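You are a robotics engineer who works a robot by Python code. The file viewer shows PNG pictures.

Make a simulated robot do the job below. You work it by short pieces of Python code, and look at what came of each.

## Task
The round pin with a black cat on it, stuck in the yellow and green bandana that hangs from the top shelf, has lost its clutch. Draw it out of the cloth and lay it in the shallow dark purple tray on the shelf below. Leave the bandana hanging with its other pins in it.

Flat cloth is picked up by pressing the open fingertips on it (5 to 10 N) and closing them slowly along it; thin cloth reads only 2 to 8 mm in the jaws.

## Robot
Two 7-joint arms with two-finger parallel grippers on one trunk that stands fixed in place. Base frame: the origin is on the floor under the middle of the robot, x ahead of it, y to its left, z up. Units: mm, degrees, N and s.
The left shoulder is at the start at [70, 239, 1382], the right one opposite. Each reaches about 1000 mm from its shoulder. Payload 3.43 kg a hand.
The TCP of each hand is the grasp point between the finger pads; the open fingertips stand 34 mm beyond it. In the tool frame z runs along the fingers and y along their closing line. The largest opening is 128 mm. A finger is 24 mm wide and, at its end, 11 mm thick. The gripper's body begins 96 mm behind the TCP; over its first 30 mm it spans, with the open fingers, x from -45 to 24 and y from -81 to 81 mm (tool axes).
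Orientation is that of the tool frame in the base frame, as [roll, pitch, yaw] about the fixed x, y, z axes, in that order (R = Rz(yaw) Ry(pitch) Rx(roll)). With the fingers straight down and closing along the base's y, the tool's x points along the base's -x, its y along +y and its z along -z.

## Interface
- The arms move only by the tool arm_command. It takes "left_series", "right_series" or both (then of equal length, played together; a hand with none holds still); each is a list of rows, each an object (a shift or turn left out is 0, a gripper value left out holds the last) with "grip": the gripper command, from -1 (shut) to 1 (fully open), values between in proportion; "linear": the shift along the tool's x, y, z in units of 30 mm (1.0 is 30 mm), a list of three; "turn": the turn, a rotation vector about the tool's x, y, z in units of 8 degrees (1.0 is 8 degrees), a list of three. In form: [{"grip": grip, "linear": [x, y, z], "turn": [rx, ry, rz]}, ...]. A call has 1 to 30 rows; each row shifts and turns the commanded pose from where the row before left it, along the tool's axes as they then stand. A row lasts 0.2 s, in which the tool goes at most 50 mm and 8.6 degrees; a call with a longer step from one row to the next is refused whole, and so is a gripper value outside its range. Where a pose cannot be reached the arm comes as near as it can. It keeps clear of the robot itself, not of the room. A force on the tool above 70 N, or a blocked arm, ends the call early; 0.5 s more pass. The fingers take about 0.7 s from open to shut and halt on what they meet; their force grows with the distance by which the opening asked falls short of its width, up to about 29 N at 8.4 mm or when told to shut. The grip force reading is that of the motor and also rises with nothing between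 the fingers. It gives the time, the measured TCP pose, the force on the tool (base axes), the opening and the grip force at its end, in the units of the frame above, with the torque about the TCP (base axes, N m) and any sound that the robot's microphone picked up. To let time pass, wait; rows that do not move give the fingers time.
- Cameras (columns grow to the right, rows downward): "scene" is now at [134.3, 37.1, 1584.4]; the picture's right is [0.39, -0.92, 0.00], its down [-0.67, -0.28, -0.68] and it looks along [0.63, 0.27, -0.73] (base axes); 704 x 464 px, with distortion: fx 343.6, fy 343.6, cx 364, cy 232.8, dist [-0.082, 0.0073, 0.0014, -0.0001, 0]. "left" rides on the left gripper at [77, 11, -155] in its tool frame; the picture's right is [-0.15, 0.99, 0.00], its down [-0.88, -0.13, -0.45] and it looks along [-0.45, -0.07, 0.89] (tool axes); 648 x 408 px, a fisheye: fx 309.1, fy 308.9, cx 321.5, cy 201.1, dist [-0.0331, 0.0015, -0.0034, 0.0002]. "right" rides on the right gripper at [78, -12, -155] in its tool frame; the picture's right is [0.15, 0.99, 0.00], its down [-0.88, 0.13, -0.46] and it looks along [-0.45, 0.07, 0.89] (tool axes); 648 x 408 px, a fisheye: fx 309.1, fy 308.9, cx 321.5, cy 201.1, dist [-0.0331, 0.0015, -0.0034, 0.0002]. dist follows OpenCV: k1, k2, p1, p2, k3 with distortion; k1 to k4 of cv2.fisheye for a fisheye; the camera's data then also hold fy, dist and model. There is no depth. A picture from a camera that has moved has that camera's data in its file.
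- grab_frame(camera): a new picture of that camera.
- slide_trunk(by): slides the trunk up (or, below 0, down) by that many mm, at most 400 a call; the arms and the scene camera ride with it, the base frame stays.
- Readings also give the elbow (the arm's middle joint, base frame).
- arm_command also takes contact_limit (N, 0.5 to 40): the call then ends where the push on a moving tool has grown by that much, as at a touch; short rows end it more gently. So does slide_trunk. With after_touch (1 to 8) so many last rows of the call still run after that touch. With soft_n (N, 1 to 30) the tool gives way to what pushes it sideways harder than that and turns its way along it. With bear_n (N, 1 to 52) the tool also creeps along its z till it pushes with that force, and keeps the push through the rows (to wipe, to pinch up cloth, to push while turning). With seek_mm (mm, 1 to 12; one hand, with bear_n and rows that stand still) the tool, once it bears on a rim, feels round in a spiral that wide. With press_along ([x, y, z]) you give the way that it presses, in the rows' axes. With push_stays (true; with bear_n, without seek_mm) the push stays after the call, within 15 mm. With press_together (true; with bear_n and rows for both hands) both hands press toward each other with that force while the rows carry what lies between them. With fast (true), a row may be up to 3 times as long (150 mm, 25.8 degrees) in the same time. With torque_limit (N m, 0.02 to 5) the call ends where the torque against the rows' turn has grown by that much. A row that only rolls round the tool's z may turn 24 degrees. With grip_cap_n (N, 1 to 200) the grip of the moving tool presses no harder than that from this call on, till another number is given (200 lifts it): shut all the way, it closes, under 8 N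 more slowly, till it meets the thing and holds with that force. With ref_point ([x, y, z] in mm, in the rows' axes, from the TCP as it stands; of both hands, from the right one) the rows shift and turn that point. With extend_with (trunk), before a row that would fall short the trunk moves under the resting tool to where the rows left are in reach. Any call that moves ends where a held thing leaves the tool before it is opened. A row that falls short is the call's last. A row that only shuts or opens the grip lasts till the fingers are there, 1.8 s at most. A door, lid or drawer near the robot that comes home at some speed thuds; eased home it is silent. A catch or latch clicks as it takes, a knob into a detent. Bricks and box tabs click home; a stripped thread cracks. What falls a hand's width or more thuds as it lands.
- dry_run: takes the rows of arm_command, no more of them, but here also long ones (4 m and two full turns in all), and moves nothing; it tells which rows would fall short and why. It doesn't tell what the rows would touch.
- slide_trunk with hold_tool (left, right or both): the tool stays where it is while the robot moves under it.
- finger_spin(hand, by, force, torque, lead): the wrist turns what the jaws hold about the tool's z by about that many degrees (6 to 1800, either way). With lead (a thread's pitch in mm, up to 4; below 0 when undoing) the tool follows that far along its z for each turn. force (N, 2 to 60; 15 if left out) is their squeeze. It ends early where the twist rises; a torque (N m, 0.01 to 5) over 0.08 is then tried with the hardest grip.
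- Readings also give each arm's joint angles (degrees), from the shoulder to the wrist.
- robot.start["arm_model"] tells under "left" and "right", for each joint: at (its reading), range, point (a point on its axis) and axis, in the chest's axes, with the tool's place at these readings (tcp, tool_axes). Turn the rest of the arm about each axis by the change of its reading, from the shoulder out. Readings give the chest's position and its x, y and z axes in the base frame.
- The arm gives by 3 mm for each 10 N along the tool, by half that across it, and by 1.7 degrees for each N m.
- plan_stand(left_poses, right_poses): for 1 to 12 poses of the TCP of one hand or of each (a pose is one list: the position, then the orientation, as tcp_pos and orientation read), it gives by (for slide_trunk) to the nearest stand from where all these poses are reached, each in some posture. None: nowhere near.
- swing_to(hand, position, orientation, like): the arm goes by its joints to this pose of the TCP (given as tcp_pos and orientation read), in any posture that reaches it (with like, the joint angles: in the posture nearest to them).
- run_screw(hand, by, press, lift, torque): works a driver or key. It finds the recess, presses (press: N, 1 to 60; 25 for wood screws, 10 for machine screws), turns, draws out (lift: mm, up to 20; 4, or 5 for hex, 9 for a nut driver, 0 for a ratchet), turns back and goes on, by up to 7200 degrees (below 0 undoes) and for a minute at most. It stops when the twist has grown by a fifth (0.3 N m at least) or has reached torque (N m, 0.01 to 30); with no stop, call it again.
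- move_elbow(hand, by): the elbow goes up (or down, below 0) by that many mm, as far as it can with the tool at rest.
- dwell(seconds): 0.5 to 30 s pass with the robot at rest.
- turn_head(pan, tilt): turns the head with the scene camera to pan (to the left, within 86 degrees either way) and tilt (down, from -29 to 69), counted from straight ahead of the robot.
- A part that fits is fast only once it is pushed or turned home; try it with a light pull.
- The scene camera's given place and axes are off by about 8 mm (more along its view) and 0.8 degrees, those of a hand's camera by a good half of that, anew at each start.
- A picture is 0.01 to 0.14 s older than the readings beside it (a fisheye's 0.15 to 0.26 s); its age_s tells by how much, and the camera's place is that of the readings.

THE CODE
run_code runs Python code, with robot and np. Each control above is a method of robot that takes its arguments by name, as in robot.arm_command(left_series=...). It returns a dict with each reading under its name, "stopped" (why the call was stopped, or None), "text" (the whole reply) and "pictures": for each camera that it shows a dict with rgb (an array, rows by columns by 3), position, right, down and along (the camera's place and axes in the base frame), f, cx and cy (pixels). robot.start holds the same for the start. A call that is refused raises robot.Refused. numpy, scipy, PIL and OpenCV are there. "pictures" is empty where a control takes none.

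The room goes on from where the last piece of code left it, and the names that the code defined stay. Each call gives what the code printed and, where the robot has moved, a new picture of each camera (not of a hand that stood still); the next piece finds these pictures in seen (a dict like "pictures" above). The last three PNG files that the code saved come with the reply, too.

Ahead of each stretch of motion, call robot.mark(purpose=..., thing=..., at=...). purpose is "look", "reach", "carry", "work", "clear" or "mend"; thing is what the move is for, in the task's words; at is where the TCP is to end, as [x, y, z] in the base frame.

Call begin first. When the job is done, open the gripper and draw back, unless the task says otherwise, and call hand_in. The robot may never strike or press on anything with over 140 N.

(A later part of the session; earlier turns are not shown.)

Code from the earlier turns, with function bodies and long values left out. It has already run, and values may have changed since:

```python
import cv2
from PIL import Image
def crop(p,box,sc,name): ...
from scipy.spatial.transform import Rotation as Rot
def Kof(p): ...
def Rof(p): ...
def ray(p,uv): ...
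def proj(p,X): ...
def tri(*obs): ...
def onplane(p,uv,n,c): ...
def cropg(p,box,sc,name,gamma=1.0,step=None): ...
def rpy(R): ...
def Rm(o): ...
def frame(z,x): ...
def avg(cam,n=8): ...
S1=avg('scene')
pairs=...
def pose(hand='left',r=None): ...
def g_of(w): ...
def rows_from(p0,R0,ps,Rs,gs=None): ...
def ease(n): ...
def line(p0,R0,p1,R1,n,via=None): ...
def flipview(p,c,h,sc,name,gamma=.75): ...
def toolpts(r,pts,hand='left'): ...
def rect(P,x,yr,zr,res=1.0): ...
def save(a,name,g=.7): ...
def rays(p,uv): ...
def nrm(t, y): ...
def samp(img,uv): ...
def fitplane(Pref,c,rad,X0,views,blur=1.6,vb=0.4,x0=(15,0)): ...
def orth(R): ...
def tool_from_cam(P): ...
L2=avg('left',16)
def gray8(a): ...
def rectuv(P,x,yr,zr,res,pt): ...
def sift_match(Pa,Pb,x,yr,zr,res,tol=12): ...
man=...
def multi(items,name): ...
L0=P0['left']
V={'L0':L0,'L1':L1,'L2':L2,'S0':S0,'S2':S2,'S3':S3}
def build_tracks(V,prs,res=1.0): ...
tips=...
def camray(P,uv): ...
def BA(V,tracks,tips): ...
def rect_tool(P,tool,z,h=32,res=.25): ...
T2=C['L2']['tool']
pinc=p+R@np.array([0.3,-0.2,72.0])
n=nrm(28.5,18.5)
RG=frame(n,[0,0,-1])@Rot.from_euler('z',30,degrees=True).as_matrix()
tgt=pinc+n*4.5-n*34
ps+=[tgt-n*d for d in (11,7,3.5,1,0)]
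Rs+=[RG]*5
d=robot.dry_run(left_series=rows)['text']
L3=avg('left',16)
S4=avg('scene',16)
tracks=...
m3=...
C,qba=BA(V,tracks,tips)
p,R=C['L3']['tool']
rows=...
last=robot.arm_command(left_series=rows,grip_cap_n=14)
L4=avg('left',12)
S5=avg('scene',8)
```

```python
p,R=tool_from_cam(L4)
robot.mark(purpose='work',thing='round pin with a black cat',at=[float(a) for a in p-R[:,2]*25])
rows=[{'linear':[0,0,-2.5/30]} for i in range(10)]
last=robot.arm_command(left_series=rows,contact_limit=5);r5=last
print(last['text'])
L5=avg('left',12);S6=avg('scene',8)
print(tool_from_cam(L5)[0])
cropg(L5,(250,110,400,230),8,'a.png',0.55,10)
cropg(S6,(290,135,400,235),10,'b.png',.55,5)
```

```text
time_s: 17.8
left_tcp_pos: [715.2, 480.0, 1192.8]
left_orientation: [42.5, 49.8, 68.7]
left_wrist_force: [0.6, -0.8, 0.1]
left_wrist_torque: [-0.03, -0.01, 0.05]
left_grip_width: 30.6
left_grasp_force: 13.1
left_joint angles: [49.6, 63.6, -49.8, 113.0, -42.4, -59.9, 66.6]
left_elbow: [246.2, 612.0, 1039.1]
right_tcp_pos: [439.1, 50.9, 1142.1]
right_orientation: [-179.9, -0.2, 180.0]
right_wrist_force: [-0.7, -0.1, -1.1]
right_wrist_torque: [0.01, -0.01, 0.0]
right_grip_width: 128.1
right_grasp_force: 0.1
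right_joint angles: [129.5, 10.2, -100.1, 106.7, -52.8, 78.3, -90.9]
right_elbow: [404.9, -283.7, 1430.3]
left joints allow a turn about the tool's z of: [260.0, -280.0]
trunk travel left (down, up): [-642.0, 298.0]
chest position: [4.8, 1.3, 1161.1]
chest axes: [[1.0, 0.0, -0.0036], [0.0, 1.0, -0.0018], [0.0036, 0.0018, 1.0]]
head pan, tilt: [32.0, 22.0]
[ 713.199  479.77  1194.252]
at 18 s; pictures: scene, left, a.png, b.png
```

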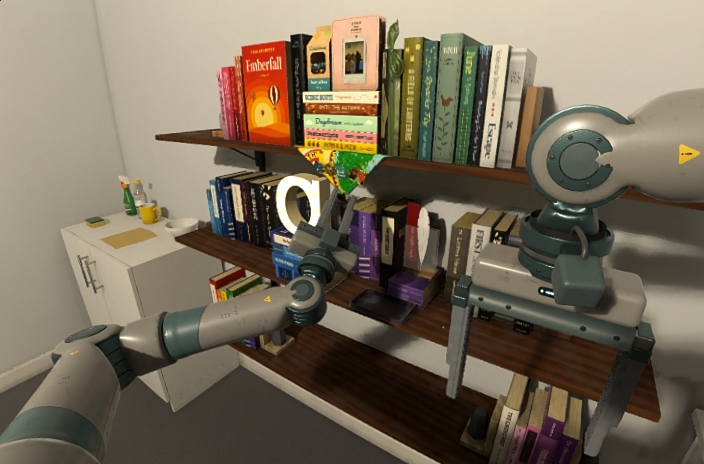

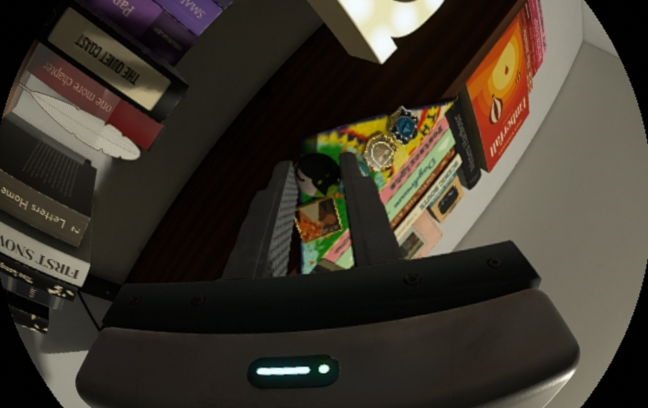

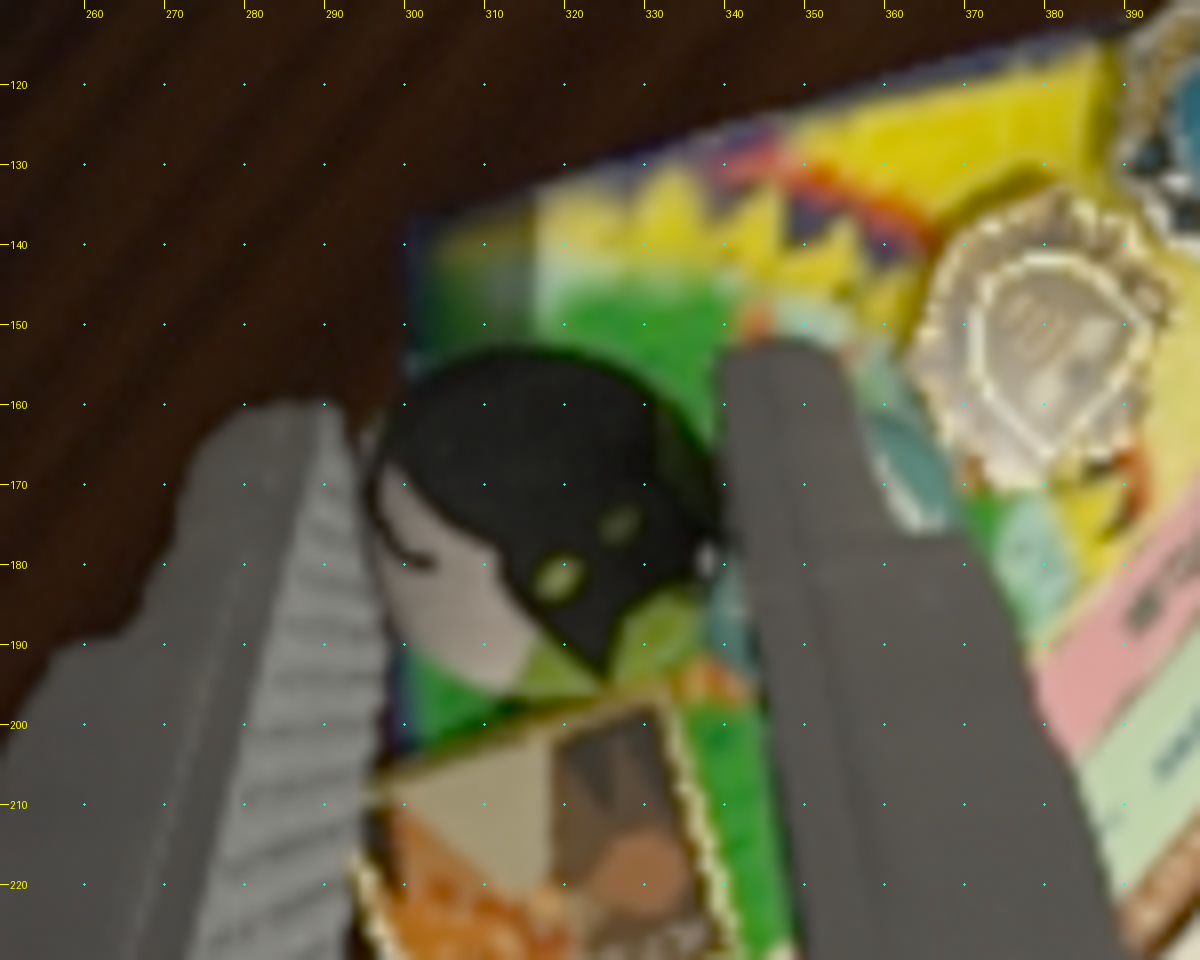

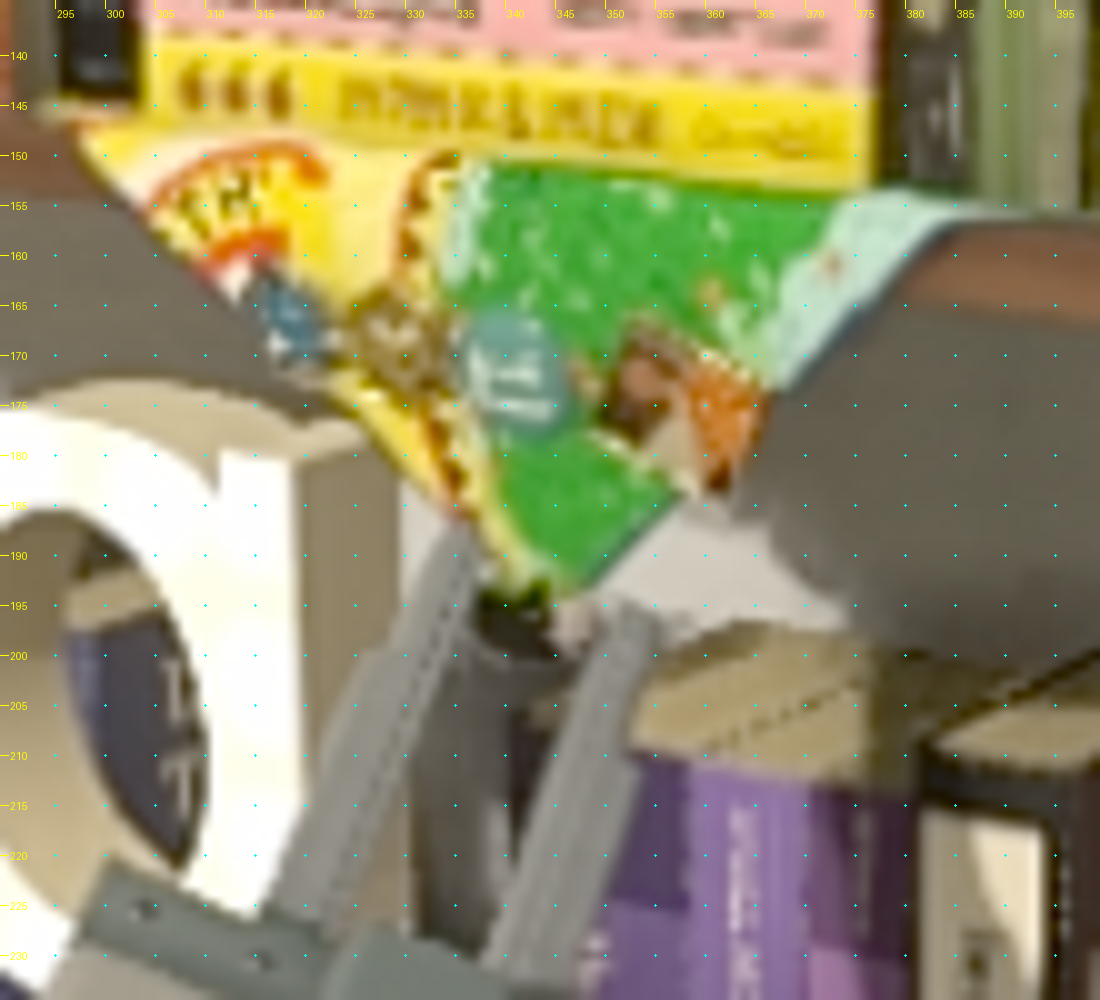

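```python
def cal(P,kind):
    m=qba[:6] if kind=='L' else qba[6:12];Rn=orth(Rof(P));Q=dict(P)
    Q['position']=P['position']+Rn@m[:3];Q['right'],Q['down'],Q['along']=(Rn@Rot.from_rotvec(m[3:],degrees=True).as_matrix()).T
    return Q
cS1=cal(S1,'S')
for k,(a,b) in pairs.items(): print(k,*[np.round(v,1) for v in tri((C['S0'],a),(cS1,b))])
print('FL',tri((C['S0'],pairs['trayFL'][0]),(cS1,pairs['trayFL'][1]),(C['L0'],(320,264))))
print('FR',tri((C['S0'],pairs['trayFR'][0]),(cS1,pairs['trayFR'][1]),(C['L0'],(261.5,269))))
print('bluebr',tri((C['S0'],pairs['bluebr'][0]),(cS1,pairs['bluebr'][1]),(C['L0'],(357,260))))
def rectz(P,z,xr,yr,res=.5):
    xs=np.arange(xr[1],xr[0],-res);ys=np.arange(yr[1],yr[0],-res);Y,X=np.meshgrid(ys,xs)
    uv=proj(P,np.stack([X.ravel(),Y.ravel(),np.full(X.size,z,float)],1)).astype(np.float32).reshape(*X.shape,2)
    a=gray8(cv2.remap(np.asarray(P['rgb'],np.float32),uv[...,0],uv[...,1],cv2.INTER_CUBIC)).copy()
    for x in range(xr[0]//50*50+50,xr[1],50):
        for y in range(yr[0]//50*50+50,yr[1],50):
            c=(int((yr[1]-y)/res),int((xr[1]-x)/res));cv2.circle(a,c,2,(0,255,255),-1);cv2.putText(a,f'{x},{y}',(c[0]+3,c[1]-3),0,.33,(255,255,0))
    return a
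Image.fromarray(np.hstack([rectz(P,920,(700,900),(290,540)) for P in (C['S0'],cS1,C['L0'])])).save('a.png')
multi([(S1,(340,275,430,335),8,.55),(S6,(340,275,430,335),8,.5)],'b.png')
cropg(L0,(240,245,340,290),12,'c.png',.55,5)
```

```text
cat [ 757.5  495.9 1219.6] [0.6 0.6]
catwhite [ 760.1  486.8 1219.5] [0.1 0.1]
teal [ 754.   505.1 1257.6] [0.2 0.2]
spot [ 754.5  423.1 1289.5] [0.3 0.3]
spot2 [ 755.   453.3 1280.5] [0.3 0.3]
wspot [ 755.7  467.1 1299.6] [0.7 0.7]
a top r [ 781.9  592.6 1220.8] [0.1 0.1]
a bot r [ 779.2  592.4 1062.6] [0.6 0.6]
a switch [ 804.9  591.9 1127.3] [0.2 0.2]
X [768.5 655.1 930.9] [0.3 0.3]
bluebr [776.2 592.7 905.7] [0.3 0.3]
clutch [796.2 252.6 919.9] [1.8 1.8]
trayFL [759.6 490.5 926.5] [1.1 1.1]
trayBL [824.4 479.4 937.8] [0.3 0.3]
trayBR [816.8 332.  944. ] [0. 0.]
trayFR [755.6 343.9 926.4] [0.9 0.9]
purple top FL [843.2 425.9 971.1] [1.1 1.1]
purple top FR [848.6 329.8 968.4] [0.5 0.5]
FL (array([746.659, 483.666, 934.044]), [4.779743794098944, 1.7572659801055819, 6.491036511831833])
FR (array([739.303, 337.594, 937.696]), [4.520023445088489, 1.1318306170343073, 5.611103482615158])
bluebr (array([754.091, 575.275, 923.537]), [4.097492008176607, 0.911450571512132, 3.966753191757247])
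at 18 s; pictures: t.png, b.png, c.png
```

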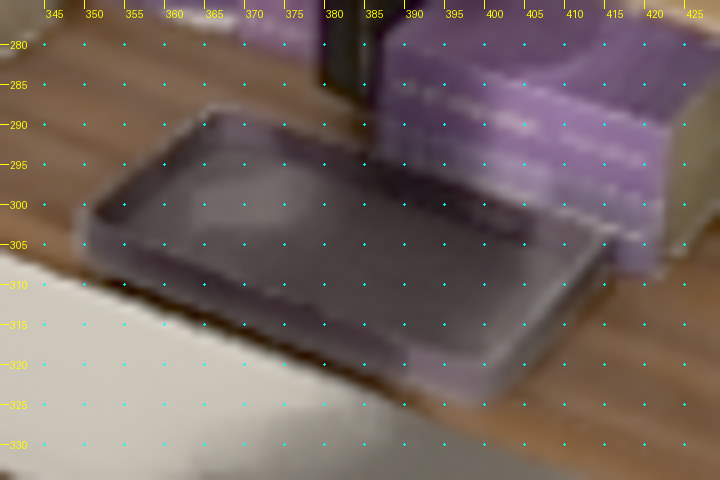

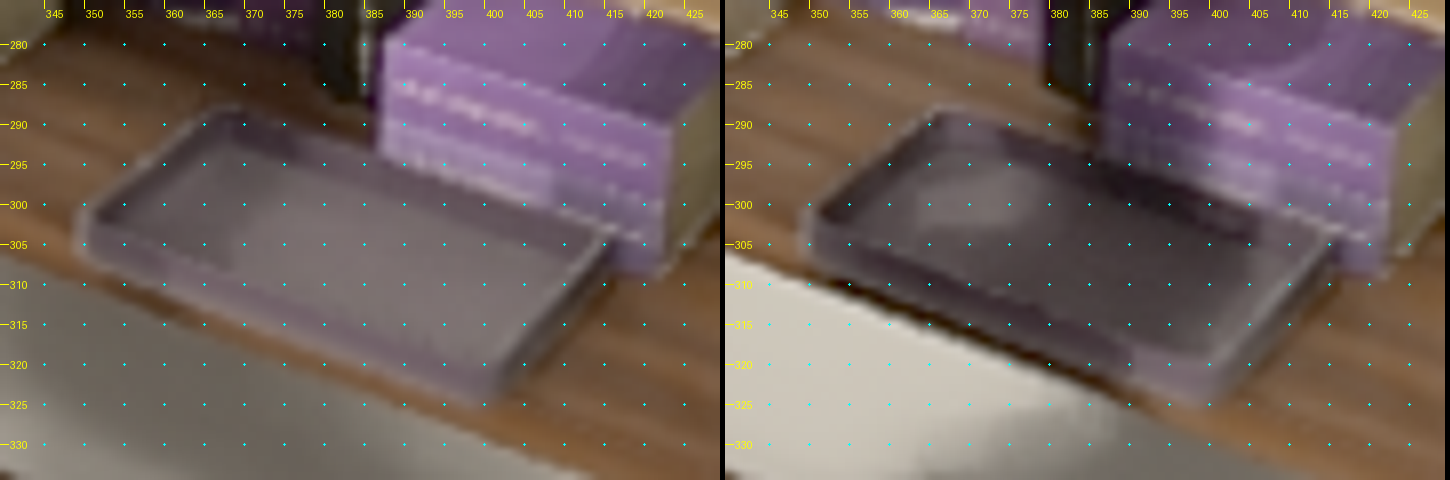

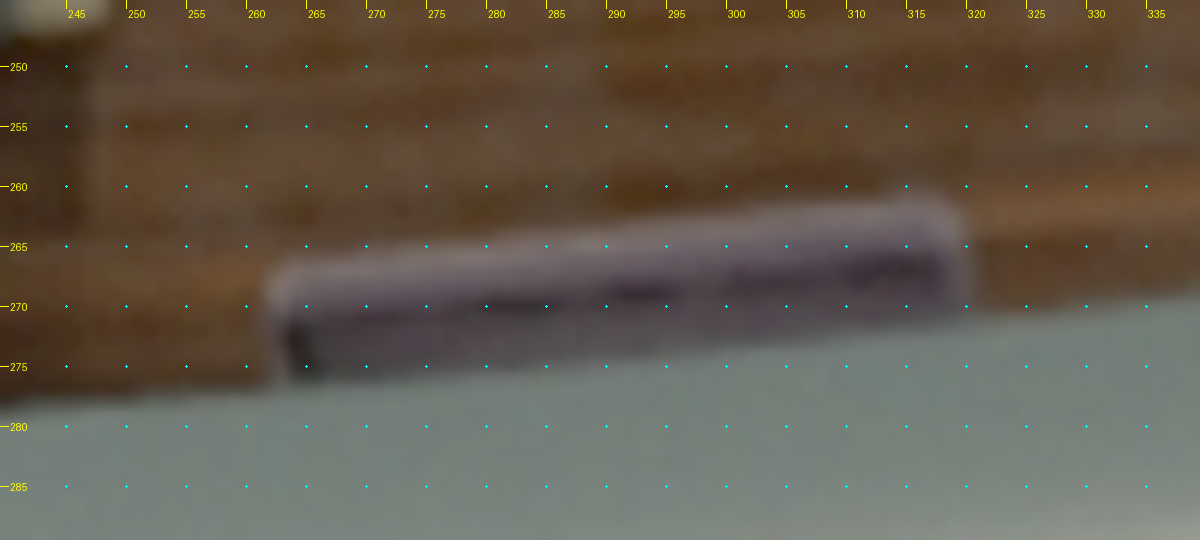

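```python
p,R=tool_from_cam(L5)
nT=nrm(-59,0);RT=frame(nT,[0,0,-1])
hover=np.array([783,414,972.])-nT*34
ps,Rs=line(p,R,hover,RT,18,via=[640,440,1130])
rows=rows_from(p,R,ps,Rs)
d=robot.dry_run(left_series=rows_from(p,R,ps+[hover+np.array([10,0,-55])],Rs+[RT]))['text'];print(d,hover)
assert 'every row' in d
for q,Q in zip(ps[::3],Rs[::3]): print((q+Q[:,2]*42).round(),(q-Q[:,2]*236).round())
robot.mark(purpose='carry',thing='round pin with a black cat',at=[float(a) for a in hover])
last=robot.arm_command(left_series=rows);r6=last
print(last['text'])
L6=avg('left',12);S7=avg('scene',8)
print(tool_from_cam(L6)[0])
cropg(L6,(170,60,470,260),4,'a.png',0.55,10)
cropg(S7,(320,240,440,340),9,'b.png',.55,5)
```

```text
every row is in reach [ 765.489  414.    1001.144]
[ 745.  489. 1208.] [ 507.  409. 1088.]
[ 733.  479. 1179.] [ 476.  393. 1117.]
[ 726.  466. 1136.] [ 462.  381. 1155.]
[ 732.  449. 1084.] [ 484.  380. 1189.]
[ 750.  433. 1031.] [ 539.  391. 1208.]
[773. 420. 986.] [ 607.  406. 1208.]
time_s: 21.9
left_tcp_pos: [766.6, 414.3, 999.3]
left_orientation: [179.6, 31.1, 180.0]
left_wrist_force: [-0.2, -1.0, -0.2]
left_wrist_torque: [0.02, 0.0, -0.01]
left_grip_width: 30.6
left_grasp_force: 13.3
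left_joint angles: [70.3, 49.3, -50.5, 88.5, 59.1, -86.3, 29.0]
left_elbow: [357.9, 548.5, 1080.5]
right_tcp_pos: [439.0, 51.0, 1142.2]
right_orientation: [-179.9, -0.2, 180.0]
right_wrist_force: [-0.8, 0.0, -0.6]
right_wrist_torque: [0.0, -0.01, 0.01]
right_grip_width: 128.1
right_grasp_force: 0.1
right_joint angles: [129.7, 10.1, -100.0, 106.7, -52.7, 78.3, -90.9]
right_elbow: [404.9, -283.7, 1430.3]
left joints allow a turn about the tool's z of: [200.0, -220.0]
trunk travel left (down, up): [-642.0, 298.0]
chest position: [6.1, 2.0, 1160.5]
chest axes: [[1.0, 0.0, -0.0041], [0.0, 1.0, -0.0016], [0.0041, 0.0016, 1.0]]
head pan, tilt: [32.0, 22.0]
[ 765.761  414.228 1000.612]
at 22 s; pictures: scene, left, a.png, b.png
```

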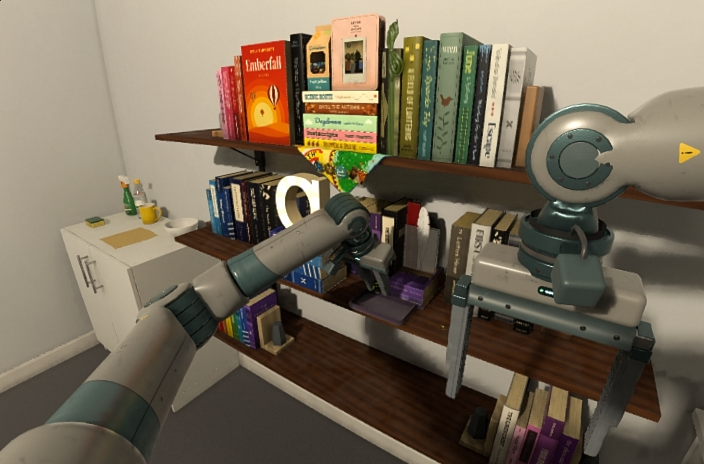

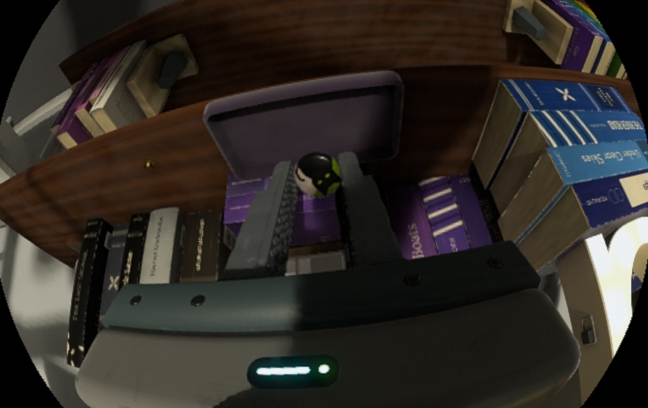

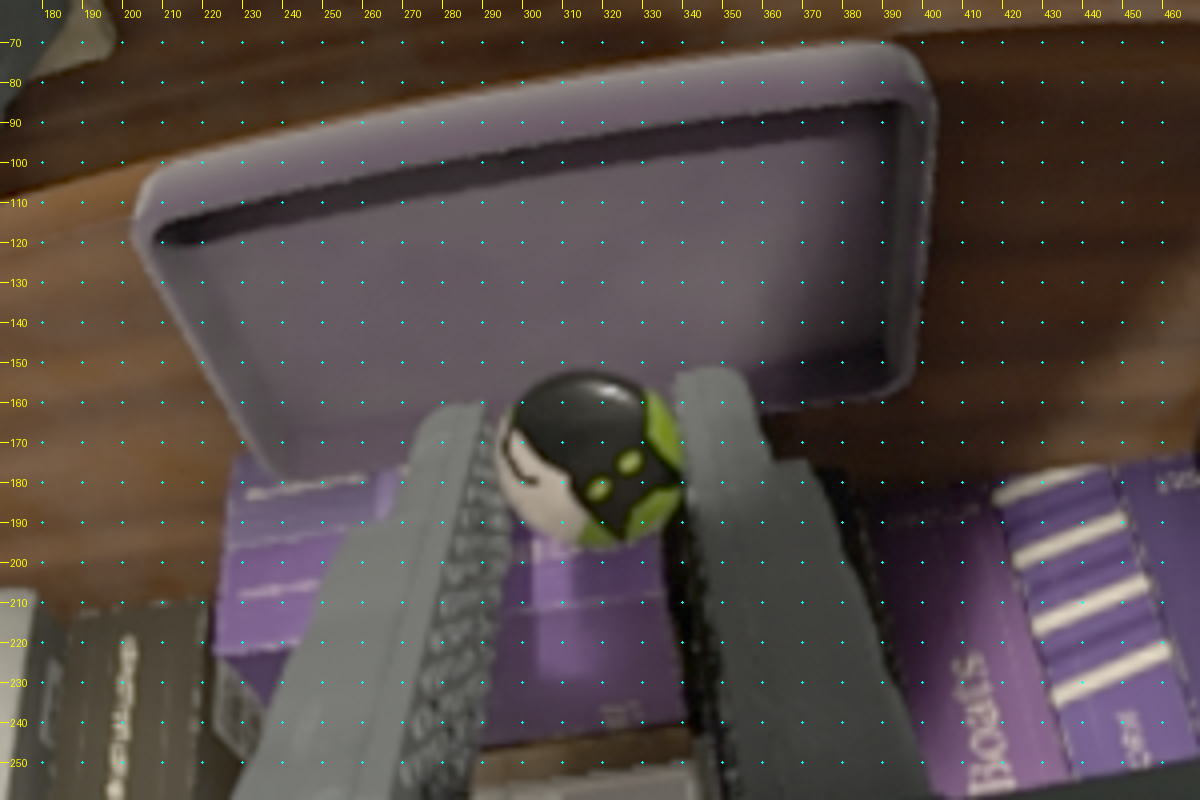

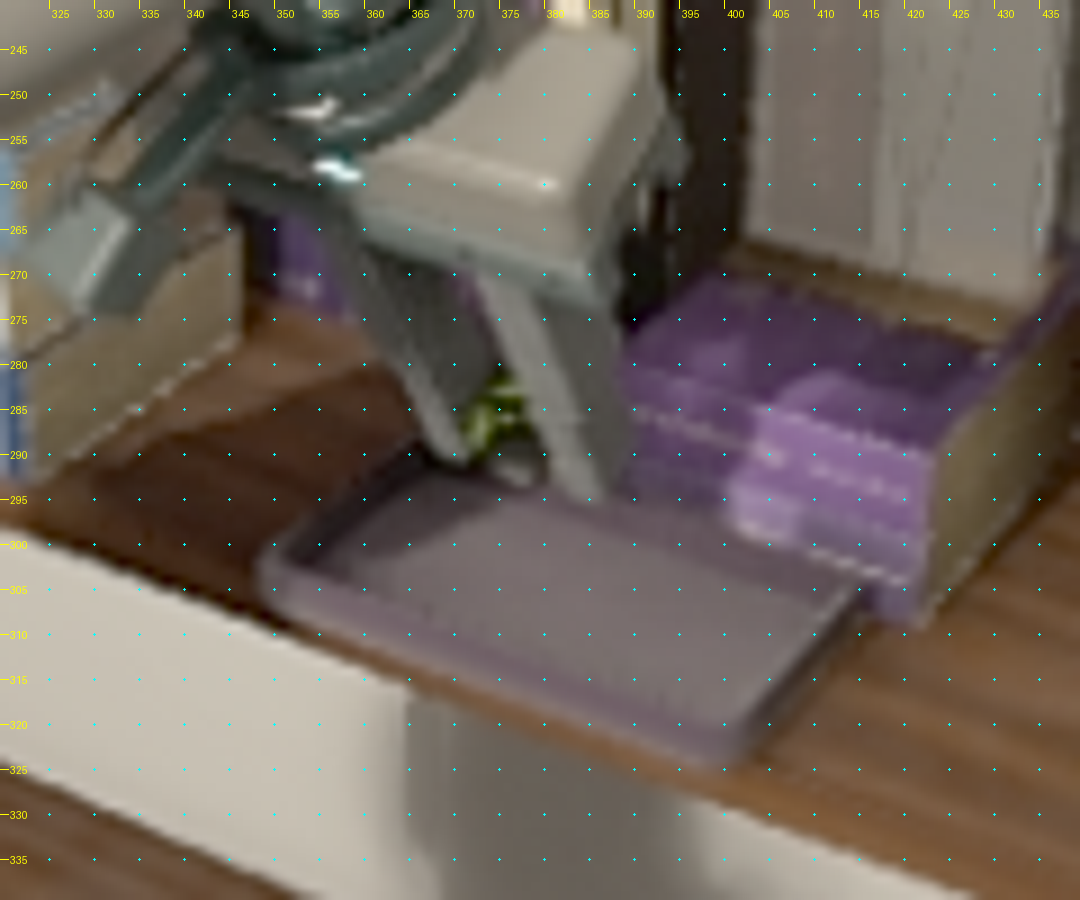

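```python
cL6=cal(L6,'L');cS7=cal(S7,'S')
for k,a,b in (('FL',(401,85),(349,301)),('FR',(204.5,117),(399,320.5)),('BL',(396,156),(366.3,288)),('BR',(238.5,179.5),(415.5,303.5)),('clutch',(149,164),(442,326.5)),('purple FR',(223,222.5),(423,289.5)),('X',(565,95),(303.3,280.5)),('bluebr',(499,80),(322.5,293.5)),('pin',(316.5,174.5),(376,287))):
    print(k,*[np.round(v,1) for v in tri((cL6,a),(cS7,b))])
```

```text
FL [742.5 478.2 939.4] [0.2 0.2]
FR [747.  340.9 932.6] [0.4 0.4]
BL [826.2 480.8 933.3] [0.7 0.7]
BR [830.2 338.5 931.5] [1.8 1.8]
clutch [796.9 254.2 917.8] [0.6 0.6]
purple FR [836.6 324.2 971.9] [2.9 2.9]
X [761.4 645.5 934.7] [1.7 1.7]
bluebr [754.5 570.8 922.7] [2. 2.]
pin [764.9 415.2 987.7] [0.8 0.8]
at 22 s; pictures: none, as the robot has not moved
```

```python
p,R=tool_from_cam(L6)
dz=np.cumsum([5]*7+[3,2]+[1.3]*12)
ps=[p+np.array([6*min(1,d/35),-3*min(1,d/35),-d]) for d in dz]
robot.mark(purpose='carry',thing='round pin with a black cat',at=[float(a) for a in p+[6,-3,-45]])
last=robot.arm_command(left_series=rows_from(p,R,ps,[R]*len(ps)),contact_limit=2);r7=last
print(last['text'])
L7=avg('left',12);S8=avg('scene',8)
print(tool_from_cam(L7)[0],tool_from_cam(L7)[0]-p)
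cropg(L7,(170,60,470,260),4,'a.png',0.55,10)
cropg(S8,(320,240,440,340),9,'b.png',.55,5)
```

```text
time_s: 26.2
left_tcp_pos: [773.1, 412.2, 951.2]
left_orientation: [179.7, 31.2, -179.8]
left_wrist_force: [-0.4, -1.0, 2.0]
left_wrist_torque: [-0.07, 0.02, -0.01]
left_grip_width: 30.7
left_grasp_force: 13.4
left_joint angles: [66.0, 48.7, -51.0, 87.4, 56.9, -81.7, 29.0]
left_elbow: [355.1, 543.4, 1056.3]
right_tcp_pos: [439.2, 50.8, 1142.0]
right_orientation: [-179.9, -0.2, 180.0]
right_wrist_force: [0.0, 0.1, 0.7]
right_wrist_torque: [0.0, 0.01, 0.01]
right_grip_width: 128.1
right_grasp_force: 0.1
right_joint angles: [129.6, 10.1, -100.0, 106.7, -52.7, 78.3, -90.9]
right_elbow: [404.9, -283.7, 1430.3]
left joints allow a turn about the tool's z of: [210.0, -220.0]
trunk travel left (down, up): [-641.0, 299.0]
chest position: [5.9, 1.7, 1160.5]
chest axes: [[1.0, 0.0, -0.0039], [0.0, 1.0, -0.0014], [0.0039, 0.0014, 1.0]]
head pan, tilt: [32.0, 22.0]
stopped in row 19 (left hand): the force on the tool changed by as much as was asked; the commanded pose now lies on the row's line, as far along as the tool got
[772.373 411.566 952.347] [  6.612  -2.662 -48.265]
at 26 s; pictures: scene, left, a.png, b.png
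```

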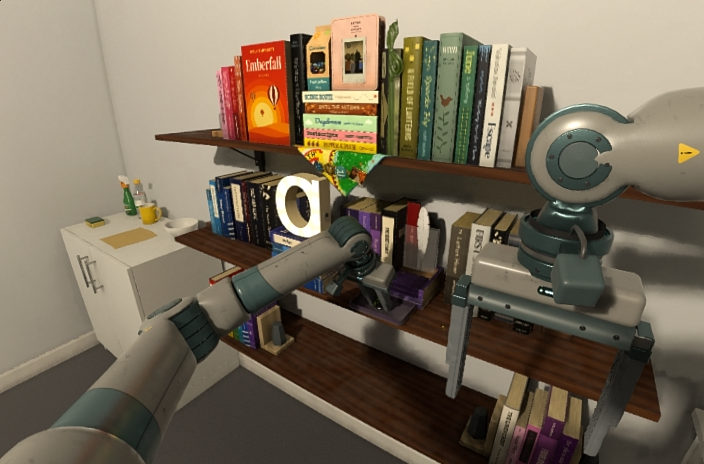

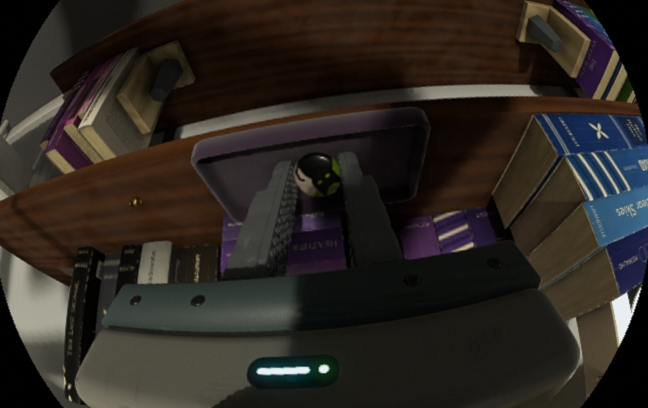

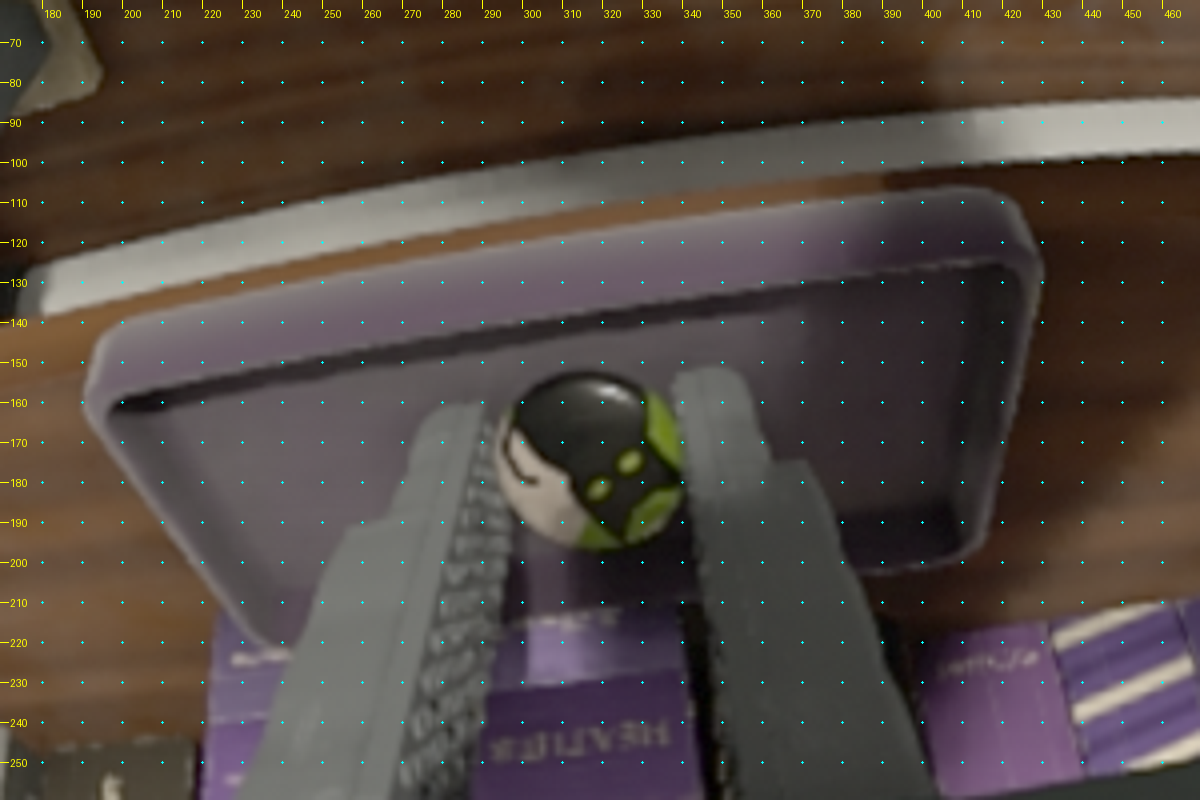

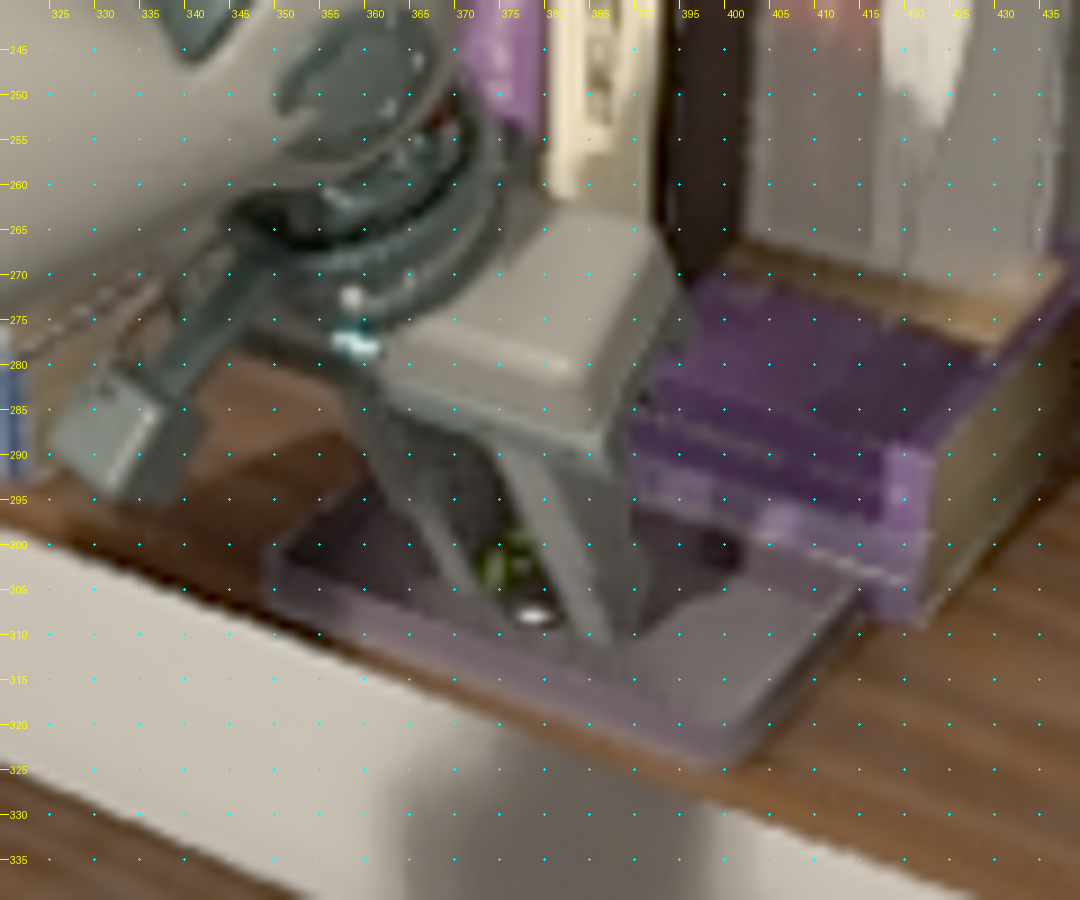

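```python
p,R=tool_from_cam(L7)
end=p+np.array([-140,0,110.])
up=np.array([0,0,1.])
ps=[p+up*.6,p+up*.8,p+up*.8,p+up*.8,p+up*1.5];gs=[g_of(34),g_of(40),g_of(48),g_of(56),g_of(60)]
q,_=line(p+up*1.5,R,end,R,9,via=p+np.array([-30,0,80.]))
ps+=q;gs+=[g_of(w) for w in (60,60,70,90,110,128,128,128,128)]
robot.mark(purpose='clear',thing='round pin with a black cat',at=[float(a) for a in end])
last=robot.arm_command(left_series=rows_from(p,R,ps,[R]*len(ps),gs));r8=last
print(last['text'])
L8=avg('left',12);S9=avg('scene',8)
cropg(L8,(200,130,450,290),5,'a.png',0.55,10)
multi([(S1,(260,120,460,340),3.6,.65),(S9,(260,120,460,340),3.6,.65)],'b.png')
```

```text
time_s: 29.8
left_tcp_pos: [634.1, 411.1, 1060.2]
left_orientation: [179.9, 31.3, -179.7]
left_wrist_force: [0.1, 0.9, 0.3]
left_wrist_torque: [0.02, -0.01, 0.01]
left_grip_width: 128.1
left_grasp_force: 0.0
left_joint angles: [68.5, 61.6, -43.4, 113.6, 68.0, -96.5, 41.1]
left_elbow: [286.2, 604.2, 1098.2]
right_tcp_pos: [439.4, 50.8, 1142.1]
right_orientation: [-179.9, -0.2, 180.0]
right_wrist_force: [0.6, 0.1, -0.2]
right_wrist_torque: [-0.03, -0.02, -0.02]
right_grip_width: 128.1
right_grasp_force: 0.1
right_joint angles: [129.6, 10.2, -100.0, 106.6, -52.8, 78.3, -91.0]
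right_elbow: [404.9, -283.7, 1430.3]
left joints allow a turn about the tool's z of: [210.0, -140.0]
trunk travel left (down, up): [-641.0, 299.0]
chest position: [5.6, 2.1, 1160.5]
chest axes: [[1.0, 0.0, -0.0037], [0.0, 1.0, -0.0017], [0.0037, 0.0017, 1.0]]
head pan, tilt: [32.0, 22.0]
at 30 s; pictures: scene, left, a.png, t.png, b.png
```

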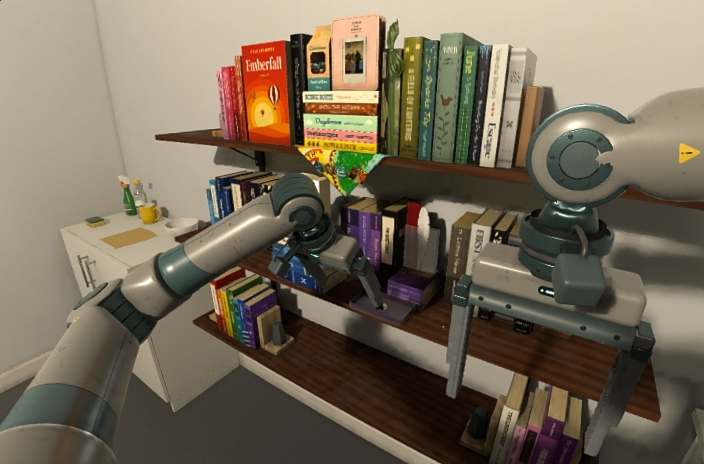

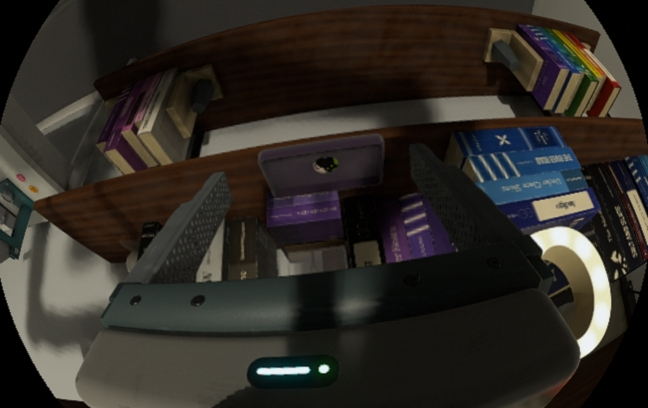

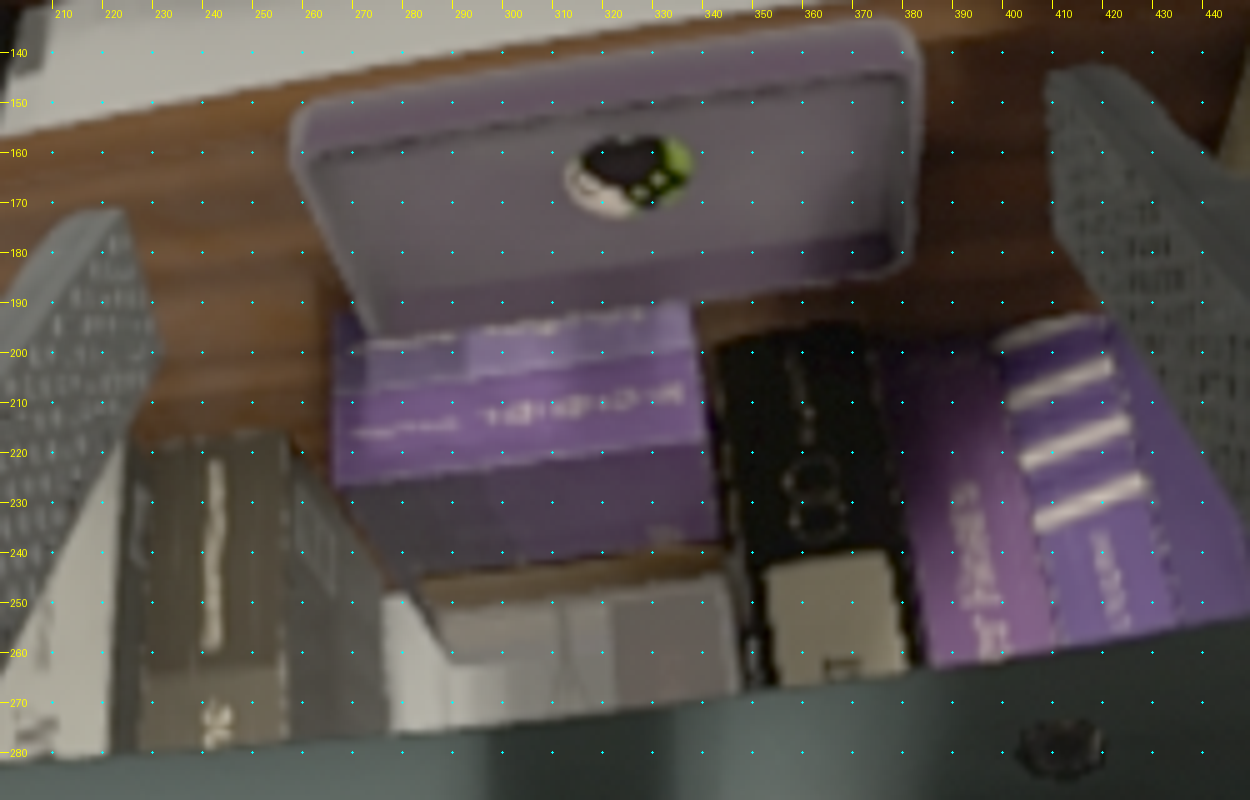

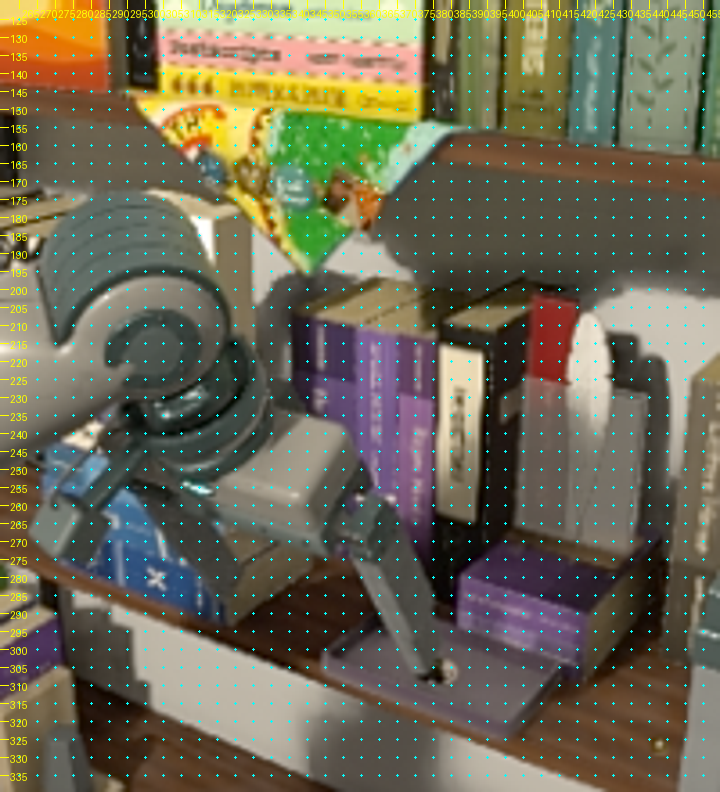

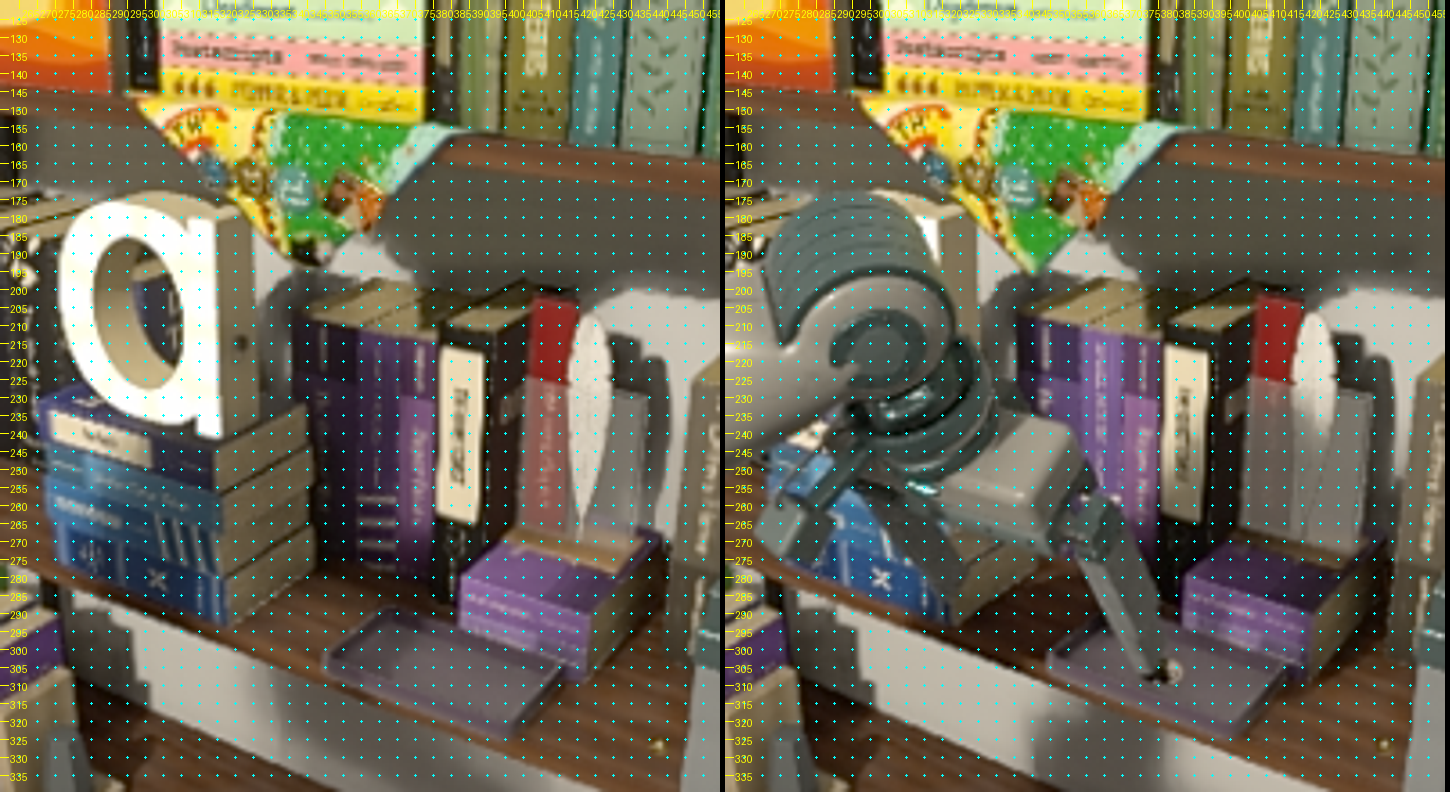

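Request:
hand_in()

```text
Handed in.
```

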